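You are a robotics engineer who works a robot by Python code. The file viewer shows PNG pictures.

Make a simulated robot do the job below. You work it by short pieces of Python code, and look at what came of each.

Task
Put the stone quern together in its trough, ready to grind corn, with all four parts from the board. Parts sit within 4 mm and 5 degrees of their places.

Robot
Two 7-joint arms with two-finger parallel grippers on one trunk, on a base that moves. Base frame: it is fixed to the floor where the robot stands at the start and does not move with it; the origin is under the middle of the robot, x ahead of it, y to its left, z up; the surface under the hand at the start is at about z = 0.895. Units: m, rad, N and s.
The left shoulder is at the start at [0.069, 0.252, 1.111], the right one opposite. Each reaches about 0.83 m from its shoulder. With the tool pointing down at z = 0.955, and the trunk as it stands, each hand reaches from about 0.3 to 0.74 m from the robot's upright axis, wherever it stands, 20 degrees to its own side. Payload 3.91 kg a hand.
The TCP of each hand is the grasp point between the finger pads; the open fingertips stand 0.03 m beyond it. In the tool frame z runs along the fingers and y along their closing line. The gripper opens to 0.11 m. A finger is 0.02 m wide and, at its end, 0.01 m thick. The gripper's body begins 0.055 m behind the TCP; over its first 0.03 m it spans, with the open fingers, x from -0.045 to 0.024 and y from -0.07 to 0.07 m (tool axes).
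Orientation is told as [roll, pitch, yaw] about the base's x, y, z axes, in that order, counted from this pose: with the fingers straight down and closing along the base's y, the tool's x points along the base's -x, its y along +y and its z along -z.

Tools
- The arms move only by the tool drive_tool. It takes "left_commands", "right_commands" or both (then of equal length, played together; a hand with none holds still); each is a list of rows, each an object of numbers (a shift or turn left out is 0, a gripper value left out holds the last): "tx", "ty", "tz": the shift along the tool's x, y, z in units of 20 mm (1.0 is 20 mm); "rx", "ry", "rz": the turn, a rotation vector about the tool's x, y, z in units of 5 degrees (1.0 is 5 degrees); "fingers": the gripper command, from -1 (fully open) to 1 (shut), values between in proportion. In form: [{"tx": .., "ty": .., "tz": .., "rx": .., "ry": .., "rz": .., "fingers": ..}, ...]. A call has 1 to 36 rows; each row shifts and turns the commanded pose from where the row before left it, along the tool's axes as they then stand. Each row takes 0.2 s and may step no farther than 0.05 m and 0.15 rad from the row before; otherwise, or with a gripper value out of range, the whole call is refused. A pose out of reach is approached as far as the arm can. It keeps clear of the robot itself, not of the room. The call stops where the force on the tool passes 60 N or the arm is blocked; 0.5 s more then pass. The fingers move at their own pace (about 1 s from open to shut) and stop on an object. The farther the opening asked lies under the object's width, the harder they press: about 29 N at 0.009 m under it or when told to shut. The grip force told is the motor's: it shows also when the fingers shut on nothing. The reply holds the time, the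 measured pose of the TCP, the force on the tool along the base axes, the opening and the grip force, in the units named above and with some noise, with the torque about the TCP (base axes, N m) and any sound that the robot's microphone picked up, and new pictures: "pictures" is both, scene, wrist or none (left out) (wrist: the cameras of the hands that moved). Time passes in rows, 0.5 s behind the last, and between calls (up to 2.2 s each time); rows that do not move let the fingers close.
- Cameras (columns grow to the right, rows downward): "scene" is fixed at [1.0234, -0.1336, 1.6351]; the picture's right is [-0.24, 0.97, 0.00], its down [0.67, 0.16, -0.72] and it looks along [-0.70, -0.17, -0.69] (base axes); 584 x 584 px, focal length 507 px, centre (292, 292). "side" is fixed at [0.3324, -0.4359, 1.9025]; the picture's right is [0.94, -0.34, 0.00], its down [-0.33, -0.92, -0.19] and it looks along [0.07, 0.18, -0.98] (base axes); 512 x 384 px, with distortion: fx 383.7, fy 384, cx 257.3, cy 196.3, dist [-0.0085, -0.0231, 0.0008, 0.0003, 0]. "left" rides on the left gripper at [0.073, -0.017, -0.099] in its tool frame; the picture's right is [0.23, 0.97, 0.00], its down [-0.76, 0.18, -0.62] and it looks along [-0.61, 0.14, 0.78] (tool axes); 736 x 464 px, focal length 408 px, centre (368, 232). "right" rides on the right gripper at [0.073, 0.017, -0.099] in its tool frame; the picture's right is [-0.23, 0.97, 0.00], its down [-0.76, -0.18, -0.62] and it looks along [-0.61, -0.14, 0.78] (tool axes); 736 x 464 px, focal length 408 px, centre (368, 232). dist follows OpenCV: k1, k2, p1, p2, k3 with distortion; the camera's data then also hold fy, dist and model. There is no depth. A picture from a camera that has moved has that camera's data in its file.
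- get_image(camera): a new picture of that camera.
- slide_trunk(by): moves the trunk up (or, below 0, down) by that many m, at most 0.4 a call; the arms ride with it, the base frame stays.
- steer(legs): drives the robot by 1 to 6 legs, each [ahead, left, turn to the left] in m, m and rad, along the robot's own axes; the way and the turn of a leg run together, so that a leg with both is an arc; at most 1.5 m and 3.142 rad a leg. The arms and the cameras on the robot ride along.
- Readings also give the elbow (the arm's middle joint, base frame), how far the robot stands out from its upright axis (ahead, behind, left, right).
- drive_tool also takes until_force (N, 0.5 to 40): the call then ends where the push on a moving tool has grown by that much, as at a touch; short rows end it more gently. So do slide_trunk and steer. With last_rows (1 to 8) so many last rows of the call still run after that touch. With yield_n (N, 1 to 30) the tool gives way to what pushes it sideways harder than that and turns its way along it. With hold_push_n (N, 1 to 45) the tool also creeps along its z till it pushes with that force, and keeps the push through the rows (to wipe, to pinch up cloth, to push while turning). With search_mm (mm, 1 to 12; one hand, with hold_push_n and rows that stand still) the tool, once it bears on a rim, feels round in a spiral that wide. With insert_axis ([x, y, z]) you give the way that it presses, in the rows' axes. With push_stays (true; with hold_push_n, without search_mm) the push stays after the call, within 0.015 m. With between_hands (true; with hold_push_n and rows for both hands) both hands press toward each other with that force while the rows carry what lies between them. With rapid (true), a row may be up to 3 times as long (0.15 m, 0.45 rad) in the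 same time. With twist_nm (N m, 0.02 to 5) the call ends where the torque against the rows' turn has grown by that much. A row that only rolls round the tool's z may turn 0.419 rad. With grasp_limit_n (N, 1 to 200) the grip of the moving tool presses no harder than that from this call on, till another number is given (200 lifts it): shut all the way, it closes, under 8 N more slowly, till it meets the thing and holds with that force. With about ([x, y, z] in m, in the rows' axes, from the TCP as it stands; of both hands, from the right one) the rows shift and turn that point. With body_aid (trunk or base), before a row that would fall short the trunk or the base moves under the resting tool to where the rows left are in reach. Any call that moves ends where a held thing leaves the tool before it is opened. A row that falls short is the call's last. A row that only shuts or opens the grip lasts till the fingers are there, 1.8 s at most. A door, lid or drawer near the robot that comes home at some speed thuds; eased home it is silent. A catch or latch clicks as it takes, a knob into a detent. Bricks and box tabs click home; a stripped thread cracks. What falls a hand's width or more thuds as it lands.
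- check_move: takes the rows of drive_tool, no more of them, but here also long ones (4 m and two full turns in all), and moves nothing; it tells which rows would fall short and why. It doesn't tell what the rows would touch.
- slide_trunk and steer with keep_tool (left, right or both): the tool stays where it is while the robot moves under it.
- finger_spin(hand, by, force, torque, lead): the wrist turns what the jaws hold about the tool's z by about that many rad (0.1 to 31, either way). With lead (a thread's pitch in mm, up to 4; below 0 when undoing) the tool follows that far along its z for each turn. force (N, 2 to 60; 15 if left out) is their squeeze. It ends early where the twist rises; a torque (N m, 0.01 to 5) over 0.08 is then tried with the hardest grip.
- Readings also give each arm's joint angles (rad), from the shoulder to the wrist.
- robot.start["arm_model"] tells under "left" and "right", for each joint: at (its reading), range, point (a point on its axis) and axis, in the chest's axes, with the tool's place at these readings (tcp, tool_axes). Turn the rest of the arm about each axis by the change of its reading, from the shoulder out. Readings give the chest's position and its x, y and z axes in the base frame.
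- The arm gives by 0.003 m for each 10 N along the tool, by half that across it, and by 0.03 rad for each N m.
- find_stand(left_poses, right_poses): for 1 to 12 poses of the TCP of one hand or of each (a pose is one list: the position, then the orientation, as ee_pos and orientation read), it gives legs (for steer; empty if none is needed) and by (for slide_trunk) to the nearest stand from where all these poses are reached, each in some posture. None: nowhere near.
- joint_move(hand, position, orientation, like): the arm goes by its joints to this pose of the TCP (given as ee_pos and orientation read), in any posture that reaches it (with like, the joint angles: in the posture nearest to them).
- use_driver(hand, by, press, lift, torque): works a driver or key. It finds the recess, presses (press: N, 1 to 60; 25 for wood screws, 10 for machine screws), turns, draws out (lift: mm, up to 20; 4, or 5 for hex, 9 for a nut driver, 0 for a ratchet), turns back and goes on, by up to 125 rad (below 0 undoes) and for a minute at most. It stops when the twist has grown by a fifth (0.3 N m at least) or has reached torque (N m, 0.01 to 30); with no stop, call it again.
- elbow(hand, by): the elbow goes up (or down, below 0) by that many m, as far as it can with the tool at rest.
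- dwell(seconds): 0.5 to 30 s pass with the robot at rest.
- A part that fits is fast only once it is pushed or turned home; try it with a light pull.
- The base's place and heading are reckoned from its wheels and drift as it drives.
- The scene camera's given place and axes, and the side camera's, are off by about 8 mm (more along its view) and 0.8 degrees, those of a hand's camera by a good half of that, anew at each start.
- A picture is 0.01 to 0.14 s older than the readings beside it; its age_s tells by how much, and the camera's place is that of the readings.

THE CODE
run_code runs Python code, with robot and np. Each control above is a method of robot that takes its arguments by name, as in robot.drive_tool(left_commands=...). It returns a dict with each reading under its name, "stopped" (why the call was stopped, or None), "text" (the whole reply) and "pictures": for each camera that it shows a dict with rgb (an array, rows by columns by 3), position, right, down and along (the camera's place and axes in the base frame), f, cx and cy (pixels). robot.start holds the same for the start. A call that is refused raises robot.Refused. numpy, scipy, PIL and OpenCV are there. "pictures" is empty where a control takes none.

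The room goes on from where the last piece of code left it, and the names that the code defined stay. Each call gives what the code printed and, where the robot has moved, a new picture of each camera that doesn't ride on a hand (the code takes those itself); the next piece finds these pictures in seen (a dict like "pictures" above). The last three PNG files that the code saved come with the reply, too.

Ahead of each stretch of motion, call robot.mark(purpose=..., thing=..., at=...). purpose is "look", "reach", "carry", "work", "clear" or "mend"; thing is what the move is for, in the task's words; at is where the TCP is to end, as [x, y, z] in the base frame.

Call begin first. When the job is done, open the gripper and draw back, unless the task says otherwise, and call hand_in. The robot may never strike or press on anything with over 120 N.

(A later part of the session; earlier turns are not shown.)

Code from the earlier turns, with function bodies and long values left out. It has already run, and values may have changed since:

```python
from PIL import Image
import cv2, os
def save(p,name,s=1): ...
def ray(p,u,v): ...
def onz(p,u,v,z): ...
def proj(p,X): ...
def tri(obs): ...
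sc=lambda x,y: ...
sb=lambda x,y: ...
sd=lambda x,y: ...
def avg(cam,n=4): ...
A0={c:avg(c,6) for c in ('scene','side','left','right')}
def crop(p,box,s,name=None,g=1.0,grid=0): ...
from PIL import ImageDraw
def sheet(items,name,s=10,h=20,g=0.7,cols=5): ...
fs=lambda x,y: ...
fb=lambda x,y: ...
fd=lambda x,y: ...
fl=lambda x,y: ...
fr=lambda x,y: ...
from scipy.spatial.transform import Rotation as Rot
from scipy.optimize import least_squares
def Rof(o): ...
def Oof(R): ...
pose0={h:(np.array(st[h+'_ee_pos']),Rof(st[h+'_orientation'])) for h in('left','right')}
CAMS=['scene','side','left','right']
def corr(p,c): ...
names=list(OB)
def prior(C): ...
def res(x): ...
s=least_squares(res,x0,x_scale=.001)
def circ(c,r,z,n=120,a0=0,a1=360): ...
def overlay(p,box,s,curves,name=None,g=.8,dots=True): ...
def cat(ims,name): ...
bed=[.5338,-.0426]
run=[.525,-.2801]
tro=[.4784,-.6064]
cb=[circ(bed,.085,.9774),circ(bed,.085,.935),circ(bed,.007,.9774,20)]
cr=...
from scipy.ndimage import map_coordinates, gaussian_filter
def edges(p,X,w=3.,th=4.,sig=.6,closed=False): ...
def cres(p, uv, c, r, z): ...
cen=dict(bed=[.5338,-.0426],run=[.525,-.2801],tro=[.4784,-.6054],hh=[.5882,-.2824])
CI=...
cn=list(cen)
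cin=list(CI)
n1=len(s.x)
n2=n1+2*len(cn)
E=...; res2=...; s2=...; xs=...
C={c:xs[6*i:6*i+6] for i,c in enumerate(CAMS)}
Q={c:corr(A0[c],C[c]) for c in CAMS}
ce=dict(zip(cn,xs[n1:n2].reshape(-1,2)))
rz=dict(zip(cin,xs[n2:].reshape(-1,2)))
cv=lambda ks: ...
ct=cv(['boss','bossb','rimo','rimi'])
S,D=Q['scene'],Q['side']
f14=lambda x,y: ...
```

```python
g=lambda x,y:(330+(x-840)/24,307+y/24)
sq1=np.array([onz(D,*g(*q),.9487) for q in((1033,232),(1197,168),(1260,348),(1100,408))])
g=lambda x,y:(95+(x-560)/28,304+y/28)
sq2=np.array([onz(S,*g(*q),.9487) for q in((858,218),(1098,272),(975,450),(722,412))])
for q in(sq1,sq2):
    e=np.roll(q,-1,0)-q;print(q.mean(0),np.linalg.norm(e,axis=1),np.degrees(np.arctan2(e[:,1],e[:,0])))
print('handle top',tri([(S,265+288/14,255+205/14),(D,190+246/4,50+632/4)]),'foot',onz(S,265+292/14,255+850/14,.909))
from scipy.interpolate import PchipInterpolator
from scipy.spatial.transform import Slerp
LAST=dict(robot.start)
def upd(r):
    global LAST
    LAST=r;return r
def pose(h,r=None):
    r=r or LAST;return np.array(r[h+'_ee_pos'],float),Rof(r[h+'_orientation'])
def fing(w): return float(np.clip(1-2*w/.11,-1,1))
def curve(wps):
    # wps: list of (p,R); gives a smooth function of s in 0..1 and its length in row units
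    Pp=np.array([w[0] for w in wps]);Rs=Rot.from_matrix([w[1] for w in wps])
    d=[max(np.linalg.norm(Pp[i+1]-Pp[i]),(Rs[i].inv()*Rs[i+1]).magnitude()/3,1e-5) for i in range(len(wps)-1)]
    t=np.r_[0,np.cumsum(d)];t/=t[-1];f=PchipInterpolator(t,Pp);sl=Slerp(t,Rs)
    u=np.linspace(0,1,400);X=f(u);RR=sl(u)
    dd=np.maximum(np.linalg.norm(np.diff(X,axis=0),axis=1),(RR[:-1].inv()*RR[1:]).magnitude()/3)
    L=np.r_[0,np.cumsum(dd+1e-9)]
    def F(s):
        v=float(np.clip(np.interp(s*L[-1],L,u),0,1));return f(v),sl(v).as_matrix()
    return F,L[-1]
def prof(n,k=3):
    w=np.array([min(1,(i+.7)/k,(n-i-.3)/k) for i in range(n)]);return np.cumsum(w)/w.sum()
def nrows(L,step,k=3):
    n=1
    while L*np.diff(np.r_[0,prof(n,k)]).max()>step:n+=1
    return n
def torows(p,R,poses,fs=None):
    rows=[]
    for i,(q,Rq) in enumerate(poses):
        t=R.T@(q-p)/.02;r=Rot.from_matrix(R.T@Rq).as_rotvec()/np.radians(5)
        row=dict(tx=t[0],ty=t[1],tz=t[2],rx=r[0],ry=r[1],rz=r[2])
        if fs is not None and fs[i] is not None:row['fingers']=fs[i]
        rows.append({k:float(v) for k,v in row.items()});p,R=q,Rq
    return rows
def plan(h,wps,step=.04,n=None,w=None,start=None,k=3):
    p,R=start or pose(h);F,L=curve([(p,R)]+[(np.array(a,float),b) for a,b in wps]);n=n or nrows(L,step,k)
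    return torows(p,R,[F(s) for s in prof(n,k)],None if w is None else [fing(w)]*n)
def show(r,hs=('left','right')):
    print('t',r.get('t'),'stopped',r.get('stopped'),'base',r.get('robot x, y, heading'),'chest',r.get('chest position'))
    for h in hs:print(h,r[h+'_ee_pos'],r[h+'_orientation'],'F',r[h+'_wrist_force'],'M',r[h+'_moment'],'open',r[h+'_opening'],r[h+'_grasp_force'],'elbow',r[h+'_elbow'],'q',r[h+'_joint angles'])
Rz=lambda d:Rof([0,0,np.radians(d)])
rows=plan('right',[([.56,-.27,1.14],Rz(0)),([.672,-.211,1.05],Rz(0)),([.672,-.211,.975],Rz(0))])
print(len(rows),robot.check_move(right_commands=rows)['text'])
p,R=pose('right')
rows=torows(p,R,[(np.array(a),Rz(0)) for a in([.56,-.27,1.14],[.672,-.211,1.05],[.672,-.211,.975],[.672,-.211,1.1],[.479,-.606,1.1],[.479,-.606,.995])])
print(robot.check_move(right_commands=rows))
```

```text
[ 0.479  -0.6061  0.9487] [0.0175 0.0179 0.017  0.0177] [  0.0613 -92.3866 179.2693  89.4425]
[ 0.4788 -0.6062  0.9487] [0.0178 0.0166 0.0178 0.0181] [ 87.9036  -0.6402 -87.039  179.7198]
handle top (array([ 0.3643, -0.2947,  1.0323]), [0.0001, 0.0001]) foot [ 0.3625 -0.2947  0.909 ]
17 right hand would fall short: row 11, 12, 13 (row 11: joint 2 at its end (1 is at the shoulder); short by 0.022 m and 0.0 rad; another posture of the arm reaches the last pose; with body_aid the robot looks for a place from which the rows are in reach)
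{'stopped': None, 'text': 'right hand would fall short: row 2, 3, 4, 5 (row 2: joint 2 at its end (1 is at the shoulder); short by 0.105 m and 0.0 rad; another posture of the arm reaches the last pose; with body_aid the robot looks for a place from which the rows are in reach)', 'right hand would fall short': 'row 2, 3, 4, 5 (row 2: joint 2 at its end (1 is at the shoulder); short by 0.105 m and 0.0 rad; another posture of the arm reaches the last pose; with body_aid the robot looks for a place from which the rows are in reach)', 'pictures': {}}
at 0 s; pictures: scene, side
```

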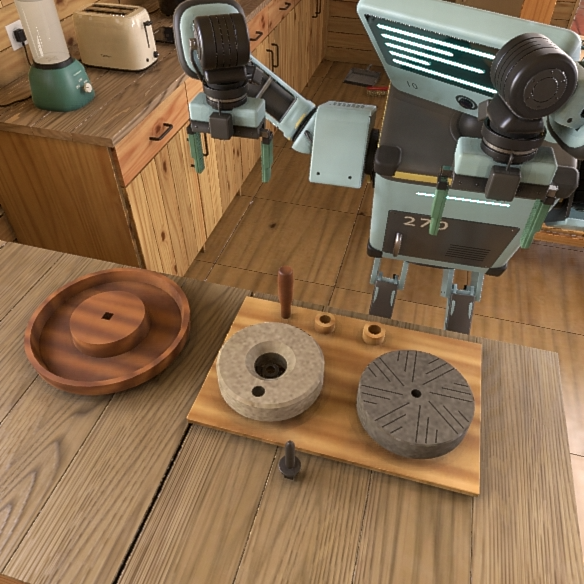

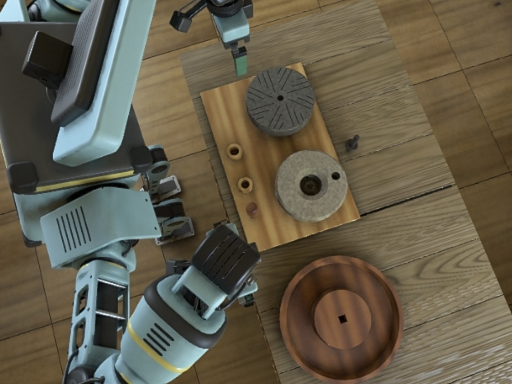

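```python
AM=robot.start['arm_model']
CP0=np.array(robot.start['chest position']);CA0=np.array(robot.start['chest axes']).T
def rodr(a,t):
    K=np.array([[0,-a[2],a[1]],[a[2],0,-a[0]],[-a[1],a[0],0]]);return np.eye(3)+np.sin(t)*K+(1-np.cos(t))*K@K
MD={h:dict(at=np.array(m['at']),rg=np.array(m['range']),pt=np.array(m['point']),ax=np.array(m['axis'])/np.linalg.norm(m['axis'],axis=1)[:,None],tcp=np.array(m['tcp']),Rt=Rot.from_matrix(np.array(m['tool_axes']).T).as_matrix()) for h,m in AM.items()}
def fk(h,q,cp=CP0,ca=CA0):
    m=MD[h];R=ca.copy();t=cp.copy();pts=[];axs=[]
    for i in range(7):
        pts.append(R@m['pt'][i]+t);axs.append(R@m['ax'][i])
        Ri=rodr(m['ax'][i],q[i]-m['at'][i]);t=t+R@(m['pt'][i]-Ri@m['pt'][i]);R=R@Ri
    return R@m['tcp']+t,R@m['Rt'],np.array(pts),np.array(axs)
for h in MD:
    p,R,pts,_=fk(h,MD[h]['at']);print(p,Oof(R),pts[3])
def ik(h,p,R,q0,cp=CP0,ca=CA0,it=60,ns=0.):
    m=MD[h];q=np.array(q0,float);mid=m['rg'].mean(1);hw=(m['rg'][:,1]-m['rg'][:,0])/2
    for k in range(it):
        a,B,pts,axs=fk(h,q,cp,ca);e=np.r_[p-a,.3*Rot.from_matrix(R@B.T).as_rotvec()]
        if np.linalg.norm(e)<2e-4 and (ns==0 or k>it*.6):break
        J=np.vstack([np.cross(axs,a-pts).T,.3*axs.T]);Ji=J.T@np.linalg.inv(J@J.T+1e-4*np.eye(6))
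        dq=Ji@e
        if ns and k<it*.6:dq+=(np.eye(7)-Ji@J)@(-ns*((q-mid)/hw)**5/hw)
        dq*=min(1,.3/np.abs(dq).max());q=np.clip(q+dq,m['rg'][:,0],m['rg'][:,1])
    a,B,pts,axs=fk(h,q,cp,ca);e=np.linalg.norm(np.r_[p-a,.3*Rot.from_matrix(R@B.T).as_rotvec()])
    return q,e,pts,float(np.min(np.minimum(q-m['rg'][:,0],m['rg'][:,1]-q)))
def Rside(h,al,cam_in=True,yaw=0):
    s=-1 if h=='left' else 1;a=np.radians(al)
    z=np.array([0,s*np.cos(a),-np.sin(a)]);x=np.array([0,s*np.sin(a),np.cos(a)])*(1 if cam_in else -1)
    return Rot.from_euler('z',yaw,degrees=True).as_matrix()@np.c_[x,np.cross(z,x),z]
def side_pose(h,c,al,cam_in=True,yaw=0,gap=0.,rad=.089):
    # c: stone axis x,y and height of the contact; gives the TCP pose
    R=Rside(h,al,cam_in,yaw);s=1 if h=='left' else -1
    u=Rot.from_euler('z',yaw,degrees=True).apply([0,s,0])
    tip=np.array(c)+u*(np.sqrt(rad**2-.055**2)+gap)
    return tip-R@np.array([.0095*(1 if cam_in else -1),0,.03]),R
rng=np.random.default_rng(0)
def sols(h,p,R,cp=CP0,n=25):
    out=[]
    for i in range(n):
        q,e,pts,mg=ik(h,np.array(p),R,rng.uniform(*MD[h]['rg'].T),cp,it=100,ns=1.)
        if e<1e-3 and not any(np.abs(q-o[0]).max()<.4 for o in out):out.append((q,mg,pts[3]))
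    return sorted(out,key=lambda o:-o[1])
def ps(lab,o):
    print(lab)
    for q,mg,el in o[:4]:print('   ',np.round(q,2),'mg %.2f'%mg,'elbow',np.round(el,2))
ps('R spindle',sols('right',[.672,-.211,.975],Rz(0)));ps('R socket',sols('right',[.479,-.606,.995],Rz(0)))
cp2=CP0+[0,-.32,0]
for ci in(True,False):
  for h in('left','right'):
    for nm,c in(('bed',[.5346,-.0422,.952]),('tro',[.479,-.606,1.04])):
        ps(f'{h} {nm} in={ci}',sols(h,*side_pose(h,c,55,ci),cp2,15))
```

```text
[ 0.433  -0.0048  1.2398] [-0.0008 -0.001   0.0015] [0.3326 0.2643 1.3164]
[ 0.2994 -0.4057  1.2   ] [-0.     -0.0009  0.0001] [ 0.0386 -0.5344  1.2864]
R spindle
    [ 2.21  0.35 -1.68  0.87 -1.44  1.61 -2.63] mg 0.38 elbow [ 0.39 -0.34  1.15]
    [ 2.13  0.35 -1.48  0.86  1.54 -1.68  0.52] mg 0.32 elbow [ 0.39 -0.34  1.13]
R socket
    [-0.13  1.97  0.46  1.3   1.94 -1.46 -0.08] mg 0.55 elbow [ 0.18 -0.55  1.21]
    [2.34 0.09 1.68 1.3  1.29 1.52 1.78] mg 0.49 elbow [ 0.39 -0.31  1.19]
    [ 2.29  0.09  1.61  1.3  -1.79 -1.57 -1.38] mg 0.43 elbow [ 0.39 -0.31  1.18]
    [ 2.15  1.32 -1.43  1.3   1.53 -1.78 -0.03] mg 0.23 elbow [ 0.18 -0.57  1.12]
left bed in=True
    [ 1.98  1.15 -1.38  1.45 -1.04  1.48 -1.27] mg 0.53 elbow [0.23 0.22 1.1 ]
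    [ 1.87  1.13 -1.22  1.45  2.04 -1.52  1.89] mg 0.48 elbow [0.23 0.22 1.09]
    [-0.61  2.05  0.96  1.45  2.41 -1.27  1.7 ] mg 0.45 elbow [0.23 0.22 1.17]
    [-0.45  2.12  0.69  1.45 -0.57  1.2  -1.54] mg 0.44 elbow [0.24 0.21 1.2 ]
left tro in=True
    [ 2.2  -0.04 -1.41  1.34 -1.38  1.15 -0.19] mg 0.36 elbow [ 0.4  -0.11  1.16]
    [ 2.22 -0.03 -1.43  1.34  1.79 -1.13  2.95] mg 0.05 elbow [ 0.4  -0.11  1.16]
    [ 2.93 -0.3  -2.4   1.34 -2.86 -0.69  2.07] mg 0.00 elbow [ 0.29 -0.18  1.33]
right bed in=True
    [ 2.04 -0.06 -1.47  1.16 -1.41  1.08 -0.4 ] mg 0.34 elbow [ 0.4  -0.52  1.1 ]
    [ 1.96 -0.07 -1.34  1.16  1.59 -1.18  2.75] mg 0.25 elbow [ 0.4  -0.52  1.08]
    [ 2.66 -0.34 -2.52  1.16 -2.86 -0.67  1.94] mg 0.00 elbow [ 0.34 -0.44  1.26]
right tro in=True
    [-0.08  2.01  0.57  1.62 -0.61  1.35 -1.38] mg 0.56 elbow [ 0.18 -0.87  1.23]
    [-0.29  1.92  0.89  1.62  2.4  -1.44  1.86] mg 0.47 elbow [ 0.18 -0.88  1.19]
    [ 2.1   1.28 -1.28  1.62 -0.98  1.63 -1.11] mg 0.38 elbow [ 0.19 -0.88  1.12]
    [ 2.03  1.27 -1.2   1.62  2.15 -1.65  2.04] mg 0.36 elbow [ 0.2  -0.88  1.12]
left bed in=False
    [ 2.    1.15 -1.41  1.45 -1.03  1.47  1.87] mg 0.54 elbow [0.23 0.22 1.1 ]
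    [ 1.84  1.13 -1.18  1.45  2.03 -1.53 -1.24] mg 0.47 elbow [0.23 0.22 1.08]
    [-0.63  2.04  0.98  1.45  2.4  -1.28 -1.44] mg 0.46 elbow [0.23 0.22 1.17]
    [-0.43  2.14  0.65  1.45 -0.54  1.19  1.58] mg 0.43 elbow [0.24 0.2  1.21]
left tro in=False
    [ 2.43 -0.03 -1.71  1.34 -1.03  0.92  2.85] mg 0.15 elbow [ 0.38 -0.11  1.22]
    [ 2.92 -0.3  -2.4   1.34 -2.86 -0.69 -1.07] mg 0.00 elbow [ 0.29 -0.18  1.33]
right bed in=False
    [ 1.97 -0.07 -1.36  1.16  1.61 -1.16 -0.39] mg 0.33 elbow [ 0.4  -0.52  1.08]
    [ 2.16 -0.06 -1.65  1.16 -1.22  0.96  2.7 ] mg 0.30 elbow [ 0.4  -0.52  1.14]
right tro in=False
    [-0.03  2.04  0.48  1.62 -0.56  1.33  1.72] mg 0.52 elbow [ 0.18 -0.86  1.24]
    [ 2.12  1.28 -1.32  1.62 -0.97  1.62  2.02] mg 0.38 elbow [ 0.19 -0.88  1.12]
    [ 2.01  1.27 -1.17  1.62  2.14 -1.65 -1.1 ] mg 0.35 elbow [ 0.2  -0.88  1.11]
    [ 2.74 -0.15  2.1   1.62  1.12  1.78  0.39] mg 0.23 elbow [ 0.34 -0.55  1.3 ]
at 0 s; pictures: none, as the robot has not moved
```

```python
qa=MD['right']['at']
for tgt in([.655,-.215,1.09],[.672,-.211,1.07]):
    qb,e,pts,mg=ik('right',np.array(tgt),Rz(-90),[2.3,.35,-1.75,.87,1.7,-1.6,2.0]);print(qb,e,mg,pts[3])
    for t in np.linspace(0,1,9):
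        p,R,pts,_=fk('right',qa+(qb-qa)*t);print('  ',np.round(p,3),np.round(R[:,2],2),'elbow',np.round(pts[3],2))
q=qb
for tgt in([.672,-.211,.975],[.672,-.211,1.1],[.57,-.41,1.1],[.479,-.606,1.08],[.479,-.606,.995]):
    q,e,pts,mg=ik('right',np.array(tgt),Rz(-90),q,ns=.5);print(np.round(q,2),round(e,4),round(mg,2),pts[3])
Ls=[np.r_[side_pose('left',c,55)[0],Oof(Rside('left',55))].tolist() for c in([.5346,-.0422,.954],[.5346,-.0422,1.06],[.479,-.606,1.07],[.479,-.606,.968],[.5258,-.28,.954])]
Rs=[np.r_[side_pose('right',c,55)[0],Oof(Rside('right',55))].tolist() for c in([.5346,-.0422,.954],[.5346,-.0422,1.06],[.479,-.606,1.07],[.479,-.606,.968],[.5258,-.28,.954])]
print(robot.find_stand(left_poses=Ls,right_poses=Rs))
```

```text
[ 2.4038  0.3328 -1.6907  0.8251  1.8071 -1.7717  2.0684] 0.00017313462467621573 0.23541623401916478 [ 0.3777 -0.3323  1.2117]
   [ 0.299 -0.406  1.2  ] [ 0. -0. -1.] elbow [ 0.04 -0.53  1.29]
   [ 0.326 -0.46   1.174] [ 0.08  0.26 -0.96] elbow [ 0.04 -0.57  1.21]
   [ 0.368 -0.488  1.128] [ 0.11  0.46 -0.88] elbow [ 0.08 -0.58  1.15]
   [ 0.425 -0.479  1.078] [ 0.08  0.59 -0.8 ] elbow [ 0.13 -0.58  1.1 ]
   [ 0.487 -0.438  1.04 ] [ 0.    0.65 -0.76] elbow [ 0.2  -0.56  1.07]
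   [ 0.545 -0.375  1.019] [-0.09  0.62 -0.78] elbow [ 0.27 -0.52  1.08]
   [ 0.591 -0.308  1.019] [-0.15  0.49 -0.86] elbow [ 0.33 -0.46  1.11]
   [ 0.627 -0.253  1.041] [-0.12  0.28 -0.95] elbow [ 0.37 -0.4   1.15]
   [ 0.655 -0.215  1.09 ] [ 0. -0. -1.] elbow [ 0.38 -0.33  1.21]
[ 2.3623  0.2659 -1.7026  0.6967  1.791  -1.7466  2.0028] 6.054394286722272e-06 0.26050506758941583 [ 0.3862 -0.3105  1.1998]
   [ 0.299 -0.406  1.2  ] [ 0. -0. -1.] elbow [ 0.04 -0.53  1.29]
   [ 0.33  -0.463  1.173] [ 0.09  0.27 -0.96] elbow [ 0.05 -0.57  1.21]
   [ 0.375 -0.493  1.123] [ 0.12  0.48 -0.87] elbow [ 0.08 -0.58  1.14]
   [ 0.435 -0.484  1.068] [ 0.09  0.62 -0.78] elbow [ 0.14 -0.58  1.09]
   [ 0.5   -0.44   1.023] [ 0.    0.67 -0.74] elbow [ 0.21 -0.55  1.07]
   [ 0.559 -0.374  0.998] [-0.1   0.64 -0.76] elbow [ 0.28 -0.51  1.07]
   [ 0.606 -0.305  0.994] [-0.16  0.51 -0.85] elbow [ 0.34 -0.45  1.1 ]
   [ 0.643 -0.249  1.016] [-0.13  0.29 -0.95] elbow [ 0.37 -0.38  1.14]
   [ 0.672 -0.211  1.07 ] [ 0.  0. -1.] elbow [ 0.39 -0.31  1.2 ]
[ 2.19  0.35 -1.62  0.86  1.66 -1.63  2.09] 0.0 0.38 [ 0.3909 -0.3367  1.1444]
[ 2.38  0.22 -1.62  0.59  1.73 -1.82  1.95] 0.0 0.18 [ 0.3862 -0.2942  1.2084]
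[ 2.48  0.88 -1.67  1.25  1.75 -1.85  1.95] 0.0 0.16 [ 0.286  -0.4903  1.1997]
[ 2.41  1.25 -1.52  1.19  1.53 -1.95  1.51] 0.0 0.06 [ 0.196  -0.5576  1.1568]
[ 2.16  1.32 -1.45  1.3   1.53 -1.77  1.54] 0.0 0.23 [ 0.179  -0.5672  1.1238]
{'stopped': None, 'text': 'legs: None\nby: None', 'legs': None, 'by': None, 'pictures': {}}
at 0 s; pictures: scene, side
```

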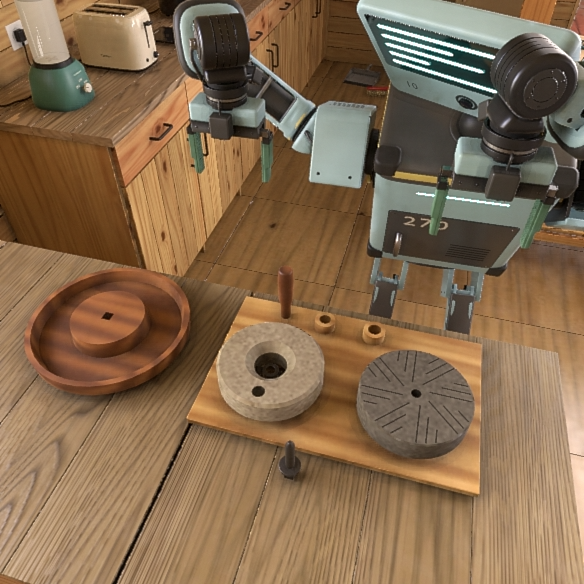

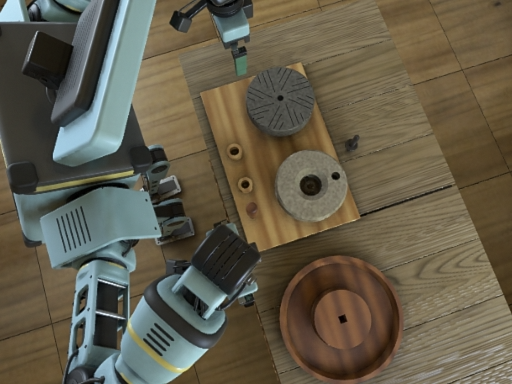

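```python
def fsd(**k):
    r=robot.find_stand(**k);return r['legs'],r['by']
for nm,ix in(('bed',[0,1]),('tro',[2,3]),('run',[4]),('run+tro',[2,3,4]),('bed+run',[0,1,4])):
    print(nm,'both',fsd(left_poses=[Ls[i] for i in ix],right_poses=[Rs[i] for i in ix]),'L',fsd(left_poses=[Ls[i] for i in ix]),'R',fsd(right_poses=[Rs[i] for i in ix]))
print('all L',fsd(left_poses=Ls),'all R',fsd(right_poses=Rs))
# same poses as seen from a stand at y=-0.32
sh=lambda P_,dy:[[p[0],p[1]+dy]+p[2:] for p in P_]
for dy in(.28,.32,.36):
    print(dy,'L',fsd(left_poses=sh(Ls,dy)),'R',fsd(right_poses=sh(Rs,dy)))
```

```text
bed both ([], 0.0) L ([], 0.0) R ([], 0.0)
tro both ([[-0.075, -0.525, 0.0]], 0.0) L ([[0.0, -0.225, 0.0], [0.0, 0.0, -0.524]], 0.0) R ([[0.0, -0.225, 0.0], [0.0, 0.0, 0.262]], 0.0)
run both ([[0.0, -0.15, 0.0]], 0.0) L ([[0.0, 0.0, -0.262]], 0.0) R ([], 0.0)
run+tro both ([[-0.075, -0.45, 0.0]], 0.0) L ([[0.0, -0.225, 0.0], [0.0, 0.0, -0.524]], 0.0) R ([[0.0, -0.225, 0.0], [0.0, 0.0, 0.262]], 0.0)
bed+run both ([[0.0, -0.075, 0.0]], 0.0) L ([[0.0, 0.0, -0.262]], 0.0) R ([], 0.0)
all L ([[0.0, -0.225, 0.0], [0.0, 0.0, -0.524]], 0.0) all R ([[0.0, -0.225, 0.0], [0.0, 0.0, 0.262]], 0.0)
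0.28 L ([[0.0, 0.0, -0.262]], 0.0) R ([[0.0, 0.0, 0.262]], 0.0)
0.32 L ([[0.0, 0.0, -0.262]], 0.0) R ([[0.0, 0.0, 0.262]], 0.0)
0.36 L ([[0.0, 0.0, -0.262]], 0.0) R ([[0.0, 0.075, 0.0], [0.0, 0.0, 0.262]], 0.0)
at 0 s; pictures: scene, side
```

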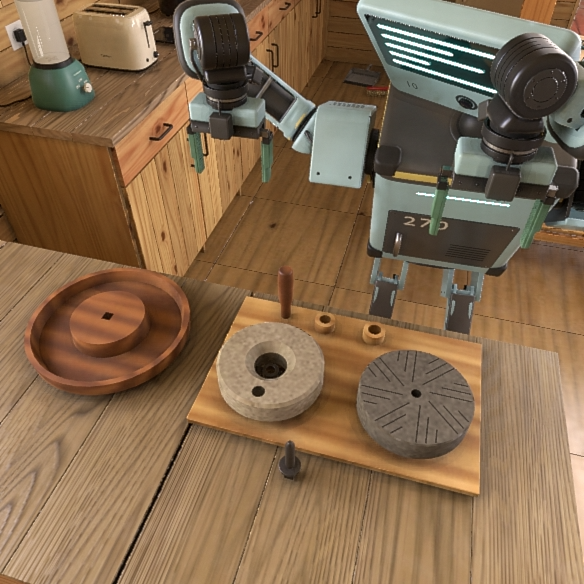

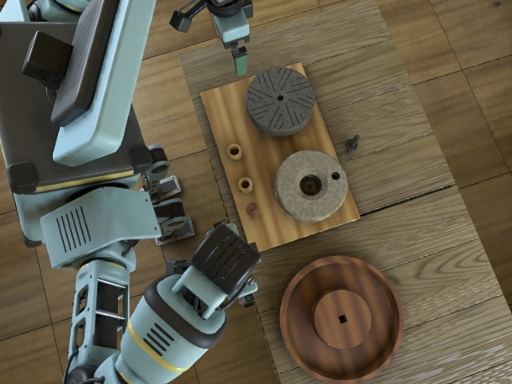

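```python
def chk(h,poses):
    p,R=pose(h);return robot.check_move(**{h+'_commands':torows(p,R,poses)})['text']
for x in(.48,.52,.555):
  for y in(-.12,-.16,-.2,-.28):
    ps_=[side_pose('left',c,55) for c in([.535,-.04,1.07],[x,y,1.07],[x,y,.968])]
    a=[np.r_[p,Oof(R)].tolist() for p,R in ps_[1:]]
    print(x,y,fsd(left_poses=a),chk('left',ps_)[:200])
```

```text
0.48 -0.12 ([], 0.0) every row is in reach
0.48 -0.16 ([], 0.0) every row is in reach
0.48 -0.2 ([], 0.0) every row is in reach
0.48 -0.28 ([[0.0, -0.075, 0.0]], 0.0) every row is in reach
0.52 -0.12 ([], 0.0) every row is in reach
0.52 -0.16 ([], 0.0) every row is in reach
0.52 -0.2 ([[0.0, -0.075, 0.0]], 0.0) every row is in reach
0.52 -0.28 ([[0.0, 0.0, -0.262]], 0.0) every row is in reach
0.555 -0.12 ([[0.0, -0.075, 0.0]], 0.0) every row is in reach
0.555 -0.16 ([[0.0, 0.0, -0.262]], 0.0) every row is in reach
0.555 -0.2 ([[0.0, 0.0, -0.262]], 0.0) every row is in reach
0.555 -0.28 ([[0.0, -0.075, 0.0], [0.0, 0.0, -0.262]], 0.0) every row is in reach
at 0 s; pictures: scene, side
```

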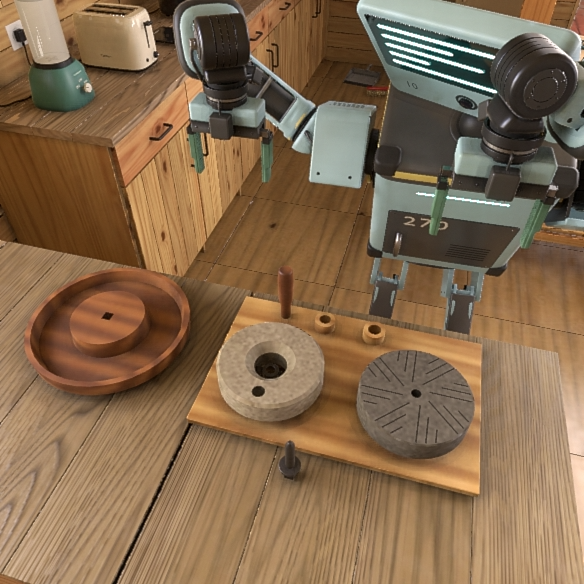

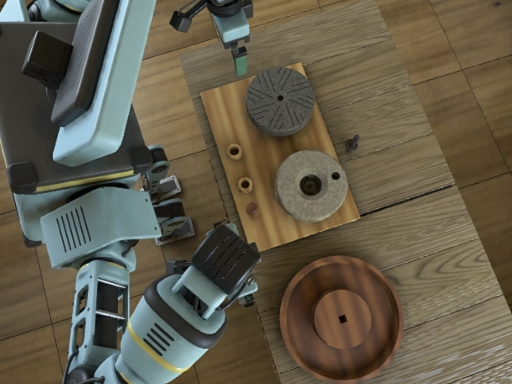

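```python
Ry=lambda d:Rot.from_euler('y',d,degrees=True).as_matrix()
for tgt,tl in(([.62,-.24,1.15],-15),([.63,-.235,1.17],-20),([.64,-.23,1.19],-25)):
    Rt=Ry(tl)@Rz(-90)
    qb,e,pts,mg=ik('right',np.array(tgt),Rt,[2.4,.35,-1.7,.87,1.7,-1.6,2.0]);print(np.round(qb,2),round(e,4),round(mg,2),pts[3],Rt[:,2])
    lo=[]
    for t in np.linspace(0,1,21):
        p,R,pts,_=fk('right',qa+(qb-qa)*t)
        K=np.array([p+R@k for k in([0,.065,.03],[0,-.065,.03],[.09,0,-.09],[-.045,0,-.055])])
        lo.append((round(K[:,2].min(),3),round(p[2],3),round(pts[3][2],3),round(np.linalg.norm(pts[3]-[.364,-.295,1.03]),3)))
    print(np.min(lo,0))
```

```text
[ 2.55  0.59 -1.66  1.28  1.73 -1.65  2.26] 0.0 0.36 [ 0.3321 -0.4122  1.241 ] [ 0.2588  0.     -0.9659]
[1.031 1.078 1.096 0.231]
[ 2.57  0.58 -1.66  1.28  1.69 -1.6   2.27] 0.0 0.39 [ 0.3301 -0.4087  1.249 ] [ 0.342   0.     -0.9397]
[1.035 1.086 1.097 0.234]
[ 2.6   0.57 -1.65  1.27  1.65 -1.56  2.27] 0.0001 0.37 [ 0.3283 -0.4048  1.2565] [ 0.4226  0.     -0.9063]
[1.04  1.093 1.099 0.236]
at 0 s; pictures: none, as the robot has not moved
```

```python
robot.mark(purpose='reach',thing='spindle',at=[.672,-.211,.975])
r=upd(robot.joint_move(hand='right',position=[.63,-.235,1.16],orientation=Oof(Ry(-18)@Rz(-90)).tolist(),like=[2.55,.58,-1.66,1.28,1.7,-1.62,2.26]));show(r,['right'])
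rows=plan('right',[([.662,-.217,1.10],Ry(-5)@Rz(-90)),([.672,-.211,1.04],Rz(-90))],step=.035,w=.045)
ck=robot.check_move(right_commands=rows)['text'];print(len(rows),ck)
if 'every row' in ck and not r['stopped']:
    r=upd(robot.drive_tool(right_commands=rows));show(r,['right'])
    H1=avg('right',3);save(H1,'a.png',2)
```

```text
t 4.7 stopped None base [0.0034, -0.0002, -0.001] chest [0.052, 0.0001, 1.1206]
right [0.6304, -0.2358, 1.1591] [0.316, 0.0, -1.569] F [0.7, 0.2, 0.7] M [0.0, 0.01, 0.01] open 0.1098 0.1 elbow [0.3386, -0.4087, 1.2379] q [2.51, 0.572, -1.578, 1.26, 1.648, -1.655, 2.26]
7 every row is in reach
t 6.6 stopped None base [0.0034, -0.0002, -0.001] chest [0.0509, -0.0006, 1.1182]
right [0.6707, -0.2092, 1.0424] [-0.002, -0.002, -1.569] F [0.3, -0.2, 0.8] M [-0.04, 0.04, -0.05] open 0.0448 0.0 elbow [0.3879, -0.3188, 1.1804] q [2.309, 0.298, -1.651, 0.77, 1.733, -1.723, 2.042]
at 7 s; pictures: scene, side, a.png
```

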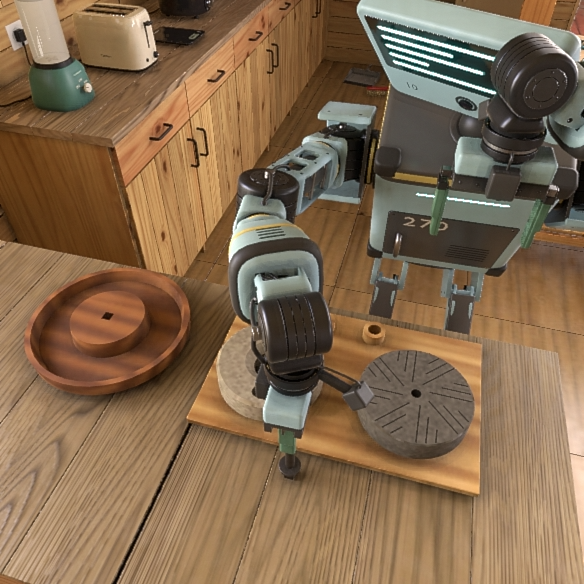

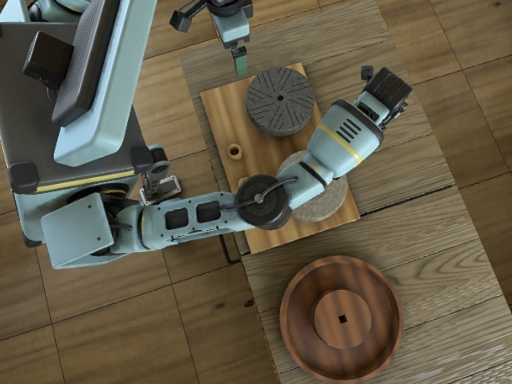

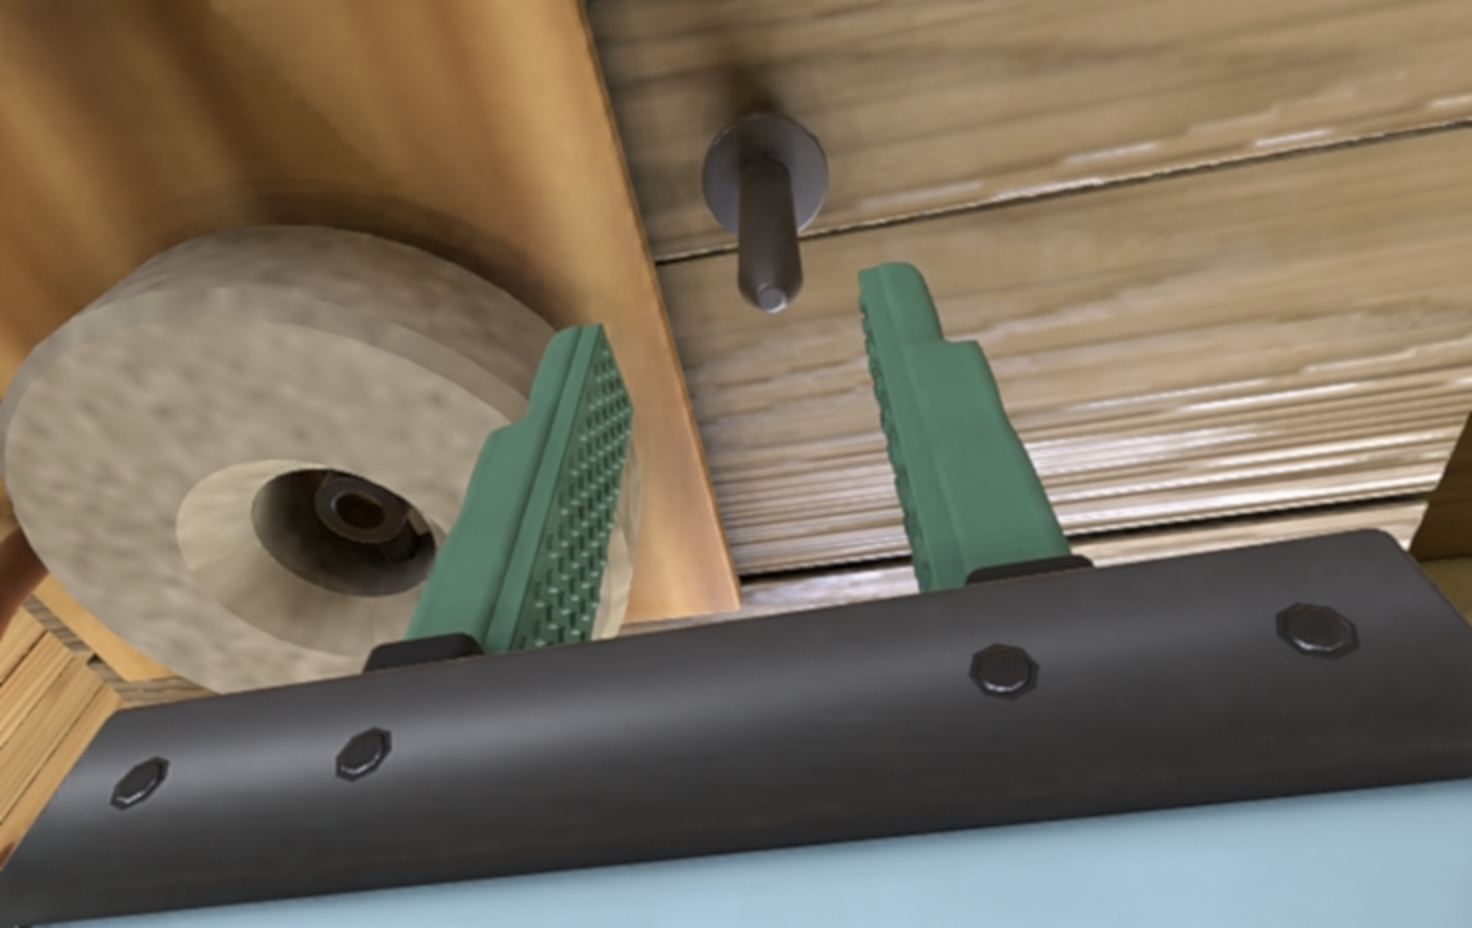

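```python
r=robot.get_image(camera='right');print(r['text'][:1200])
h1=corr(H1,C['right']);print(H1['position'],H1['along'])
def fitc(views,c,r,z,free='xyr',ws=(4,2,1.5),pri=None):
    # views: list of (picture, [(a0,a1),..]); fits one level circle
    x=np.array([c[0],c[1],r,z],float);ix=['xyrz'.index(k) for k in free]
    for w in ws:
        Es=[(p,np.vstack([edges(p,circ(x[:2],x[2],x[3],max(8,int((a1-a0)/5)),a0,a1),w) for a0,a1 in rg])) for p,rg in views]
        def f(v):
            y=x.copy();y[ix]=v;return np.concatenate([cres(p,e,y[:2],y[2],y[3]) for p,e in Es])
        s=least_squares(f,x[ix],x_scale=.001,loss='soft_l1',f_scale=.4);x[ix]=s.x
    return x,round(float(np.median(np.abs(s.fun))),2),len(s.fun)
print('collar',fitc([(h1,[(-60,60),(120,240)])],[.672,-.211],.017,.929))
print('collar2',fitc([(h1,[(-60,60),(120,240)]),(Q['scene'],[(90,140),(220,270)])],[.672,-.211],.017,.929,'xyrz'))
print('tip',tri([(h1,771.5/2,299/2),(Q['scene'],*f14(419,226))]))
print('eye',fitc([(h1,[(-150,-40),(150,210)])],ce['run'],.0273,.9616))
print('corner',onz(h1,739.5/2,609/2,.909))
sp=[.672,-.211]
overlay(h1,(330,35,440,170),8,[circ(sp,.017,.929),circ(sp,.007,.929,30),circ(sp,.0025,.995,20)],'a.png',.6)
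```

```text
taken
[ 0.6879 -0.1358  1.1412] [-0.1422 -0.6085 -0.7807]
collar (array([ 0.6713, -0.2124,  0.0175,  0.929 ]), 0.43, 13)
collar2 (array([ 0.6728, -0.2114,  0.0167,  0.9296]), 0.51, 32)
tip (array([ 0.6762, -0.2091,  1.0004]), [0.0025, 0.0025])
eye (array([ 0.5319, -0.2774,  0.027 ,  0.9616]), 0.14, 34)
corner [ 0.6296 -0.3938  0.909 ]
at 7 s; pictures: a.png
```

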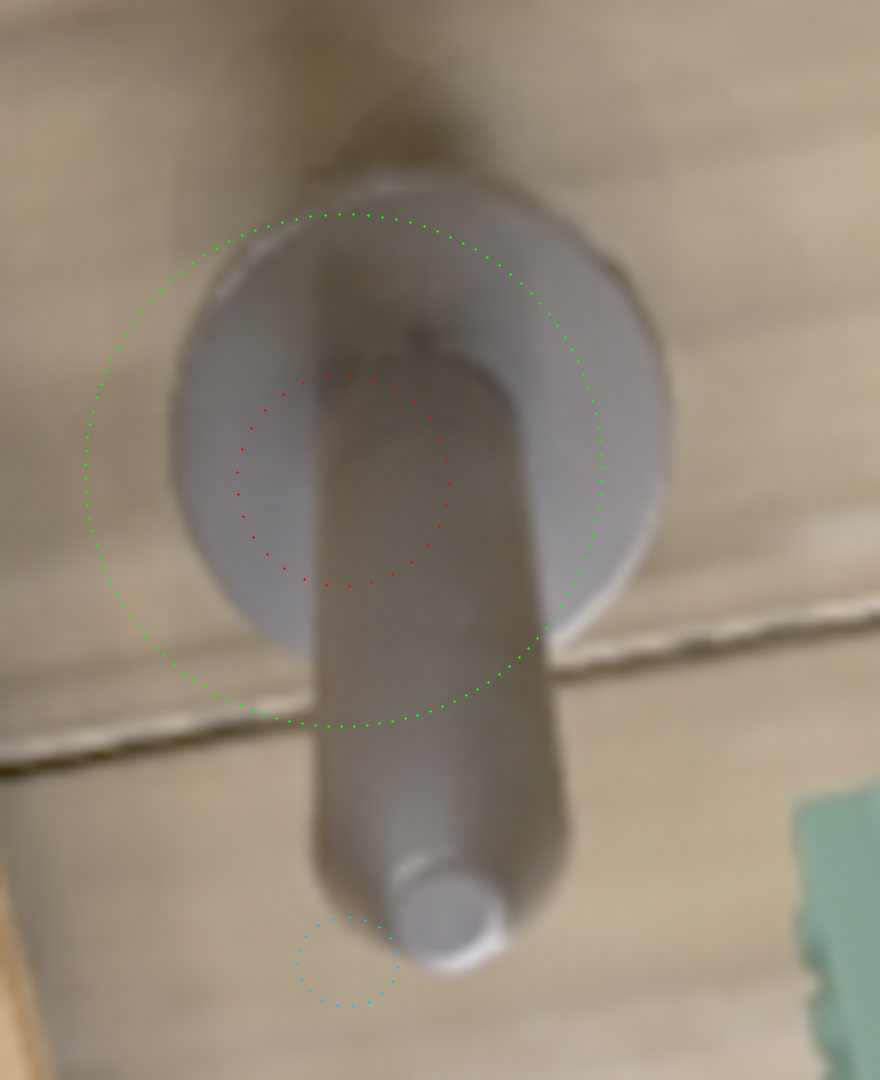

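```python
A1={c:avg(c,4) for c in('scene','side')};A1['right']=H1
def handpose(p,h):
    # TCP pose from the hand picture's stated camera pose
    M0=np.array([A0[h]['right'],A0[h]['down'],A0[h]['along']]).T;M=np.array([p['right'],p['down'],p['along']]).T
    p0,Rr=pose0[h];Mt=Rr.T@M0;ct=Rr.T@(A0[h]['position']-p0)
    R=Rot.from_matrix(M@Mt.T).as_matrix();return p['position']-R@ct,R
p1,R1=handpose(H1,'right');print(p1,Oof(R1))
def fingerpts(p,R,w):
    return [np.array([p+R@[sx*.0096,sy*(w/2+t),z] for sx in(-1,1) for t in(0,.01) for z in(.03,)]) for sy in(-1,1)]
s1=corr(A1['scene'],C['scene'])
fp=fingerpts(p1,R1,.0448)
cat([overlay(s1,(260,415,320,495),12,fp+[circ([.672,-.211],.0165,.929)],None,.7),overlay(h1,(280,110,500,240),4,fp,None,.7)],'a.png')
```

```text
[ 0.671  -0.2088  1.0412] [-0.0013  0.0005 -1.5672]
at 7 s; pictures: a.png
```

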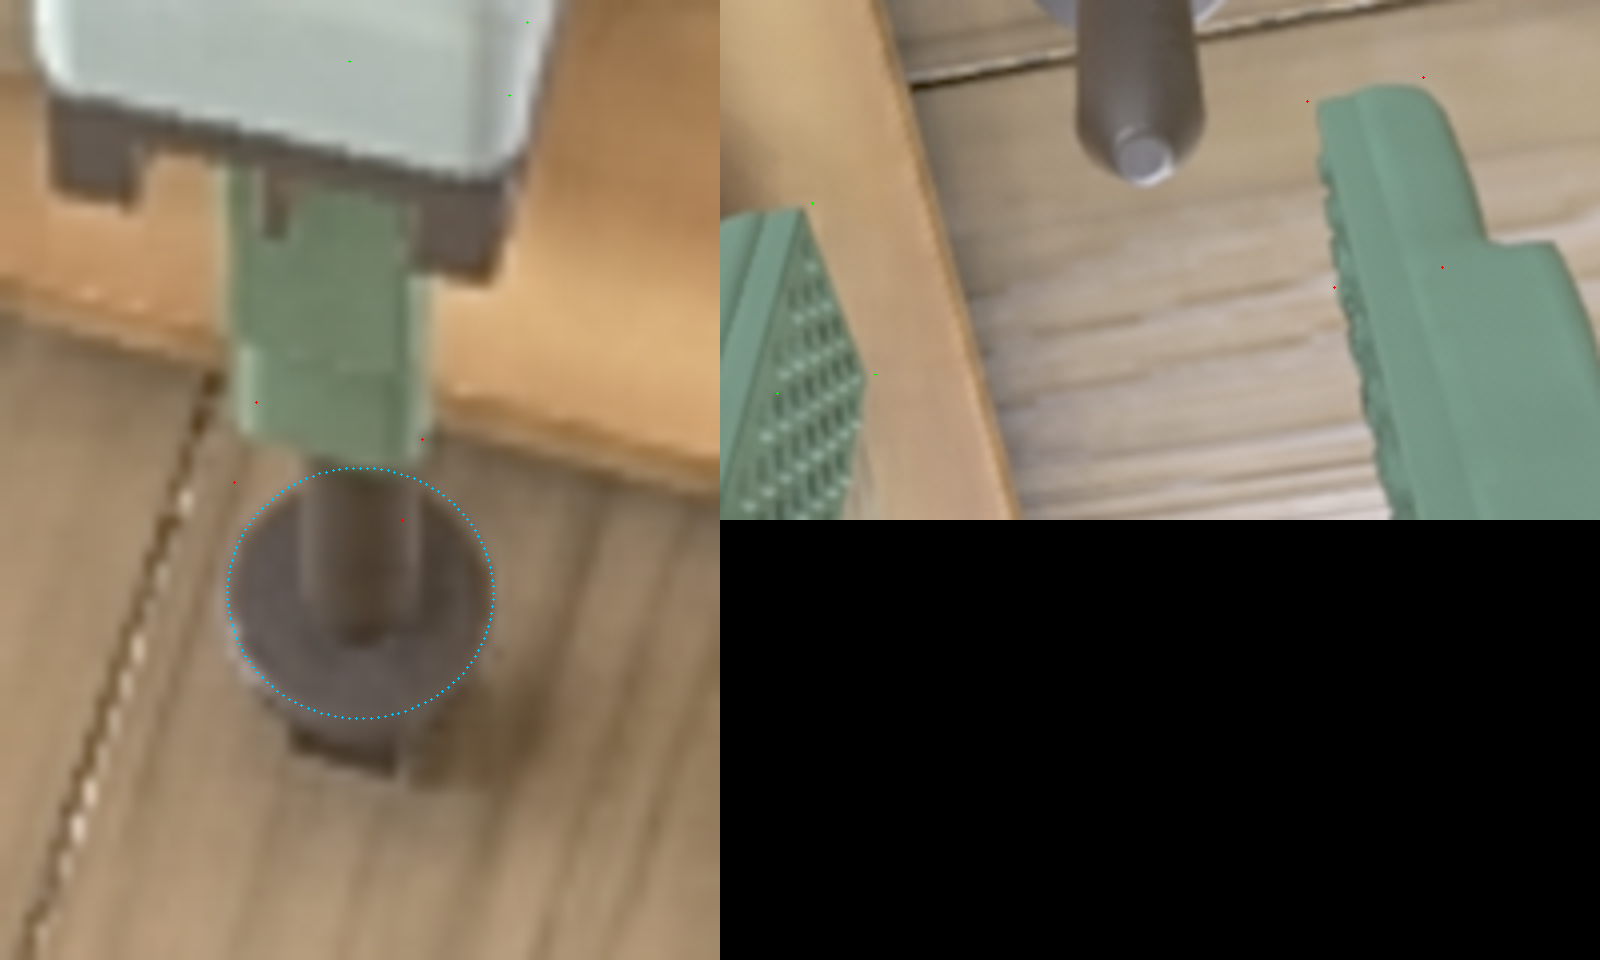

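```python
# points seen in the new hand view
PT1=dict(c1=(369.7,304.6),rynd=(359/2,508/2))
FT1=[(-1,-1,280+(865-720)/4,110+375/4),(1,-1,280+(803-720)/4,110+208/4),(1,1,280+(1317-720)/4,110+102/4)]
E1={'eye':edges(h1,circ([.5319,-.2774],.027,.9616,40,-200,-40),2),'fun':edges(h1,circ([.5319,-.2774],.0413,.9756,30,110,250),3),'runbot':edges(h1,circ([.5319,-.2774],.0897,.935,30,50,115),3)}
Ecol1=np.vstack([edges(h1,circ([.6772,-.2092],.0165,.929,20,a,b),3) for a,b in((-50,70),(130,230))])
EcolS=np.vstack([edges(Q['scene'],circ([.672,-.211],.0165,.929,10,a,b),1.5) for a,b in((80,150),(230,300))])
n3=len(xs)
def shiftview(p,d,piv):
    Rm=Rot.from_rotvec(d[3:]).as_matrix();q=dict(p);q['position']=piv+Rm@(p['position']-piv)+d[:3]
    for k in('right','down','along'):q[k]=Rm@p[k]
    return q
def res3(x,sg):
    Cc={c:x[6*i:6*i+6] for i,c in enumerate(CAMS)};ce_=dict(zip(cn,x[n1:n2].reshape(-1,2)));rz_=dict(zip(cin,x[n2:n3].reshape(-1,2)));X=dict(zip(names,x[27:n1].reshape(-1,3)))
    d=x[n3:n3+6];col=x[n3+6:n3+10];tz=x[n3+10];fw,fz,fy=x[24:27]
    hh=corr(H1,Cc['right']);hv=shiftview(hh,d,p1);sv=corr(A0['scene'],Cc['scene']);dv=corr(A0['side'],Cc['side'])
    r=list(d[:3]/sg)+list(d[3:]/(sg*2))
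    for k,uv in PT1.items():r+=list((proj(hv,X[k])-uv)/.7)
    for sx,sy,u,v in FT1:r+=list((proj(hh,p1+R1@[fw*sx,(fy-.055+.0224)*sy,fz])-[u,v])/1.)
    for k,e in E1.items():r+=list(cres(hv,e,ce_['run'],*rz_[k])/1.2)
    r+=list(cres(hv,Ecol1,col[:2],col[2],col[3])/1.2)+list(cres(sv,EcolS,col[:2],col[2],col[3])/.8)
    T=[col[0],col[1],tz];r+=list((proj(hv,T)-[330+445/8,35+915/8])/.7)+list((proj(sv,T)-f14(419,228))/.6)+list((proj(dv,[col[0],col[1],col[3]])-[335+392/24,125+478/24])/.5)
    return np.r_[res2(x[:n3]),r]
for sg in(.0002,.002,.01):
    s3=least_squares(res3,np.r_[xs,np.zeros(6),.672,-.211,.0165,.929,.995],x_scale=.001,loss='soft_l1',f_scale=1.5,args=(sg,));x=s3.x
    print(sg,'cost',round(s3.cost,1),'was',round(s2.cost,1),'d',x[n3:n3+6],'col',x[n3+6:],'cen',x[n1:n2],'board z',x[27:n1].reshape(-1,3)[5,2]);print('   ',x[:6],x[18:27])
    if sg==.002:x3=x.copy()
```

```text
0.0002 cost 100.3 was 79.6 d [-0.0001 -0.      0.0001 -0.      0.0001  0.    ] col [ 0.677  -0.2105  0.0168  0.9267  0.9943] cen [ 0.5371 -0.041   0.5284 -0.2804  0.4812 -0.6088  0.5922 -0.2826] board z 0.9061735359175018
    [ 0.0047 -0.     -0.0106 -0.0065  0.0057 -0.004 ] [ 0.0003 -0.0004 -0.0013 -0.0011 -0.0031 -0.008   0.0096  0.0289  0.0555]
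0.002 cost 94.7 was 79.6 d [-0.0032 -0.0009  0.0016 -0.0001  0.0018 -0.0002] col [ 0.674  -0.2106  0.0167  0.9291  0.9964] cen [ 0.535  -0.0419  0.5261 -0.2802  0.4793 -0.6066  0.5896 -0.2823] board z 0.9087697173638347
    [ 0.0043 -0.0029 -0.0059 -0.0071  0.0068 -0.0044] [-0.0001 -0.0007 -0.0016 -0.0009 -0.0008 -0.0071  0.0096  0.0296  0.0557]
0.01 cost 92.8 was 79.6 d [-0.004  -0.0012  0.0021  0.001   0.0024 -0.0007] col [ 0.6732 -0.2106  0.0167  0.9297  0.9971] cen [ 0.5344 -0.0421  0.5255 -0.2801  0.4787 -0.6059  0.5889 -0.2822] board z 0.9093759152287886
    [ 0.0044 -0.0036 -0.0046 -0.0072  0.007  -0.0044] [-0.0002 -0.0008 -0.0017 -0.0007 -0.0001 -0.007   0.0096  0.0298  0.0558]
at 7 s; pictures: none, as the robot has not moved
```

```python
C['right']=x3[18:24]
rows=plan('right',[([.6765,-.2098,1.015],Rz(-90)),([.677,-.2098,.974],Rz(-90))],step=.02,w=.032,start=(p1,R1))
r=upd(robot.drive_tool(right_commands=rows));show(r,['right'])
H2=avg('right',3);h2=corr(H2,C['right']);p2,R2=handpose(H2,'right');print(p2,Oof(R2))
sp=p2[:2]
overlay(h2,(260,60,500,340),4,[circ(sp,.0167,.927),circ(sp,.0068,.927,30),circ(sp,.0025,.9945,20)]+fingerpts(p2,R2,.032),'a.png',.7)
```

```text
t 8.2 stopped None base [0.0034, -0.0002, -0.001] chest [0.0509, -0.0007, 1.1182]
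right [0.6769, -0.2114, 0.9737] [-0.001, -0.003, -1.576] F [-0.7, -0.2, -1.7] M [0.02, -0.01, 0.0] open 0.0316 0.0 elbow [0.3926, -0.3285, 1.1444] q [2.196, 0.319, -1.648, 0.808, 1.677, -1.621, 2.065]
[ 0.6775 -0.2098  0.9722] [-0.0004  0.0007 -1.5758]
at 8 s; pictures: scene, side, a.png
```

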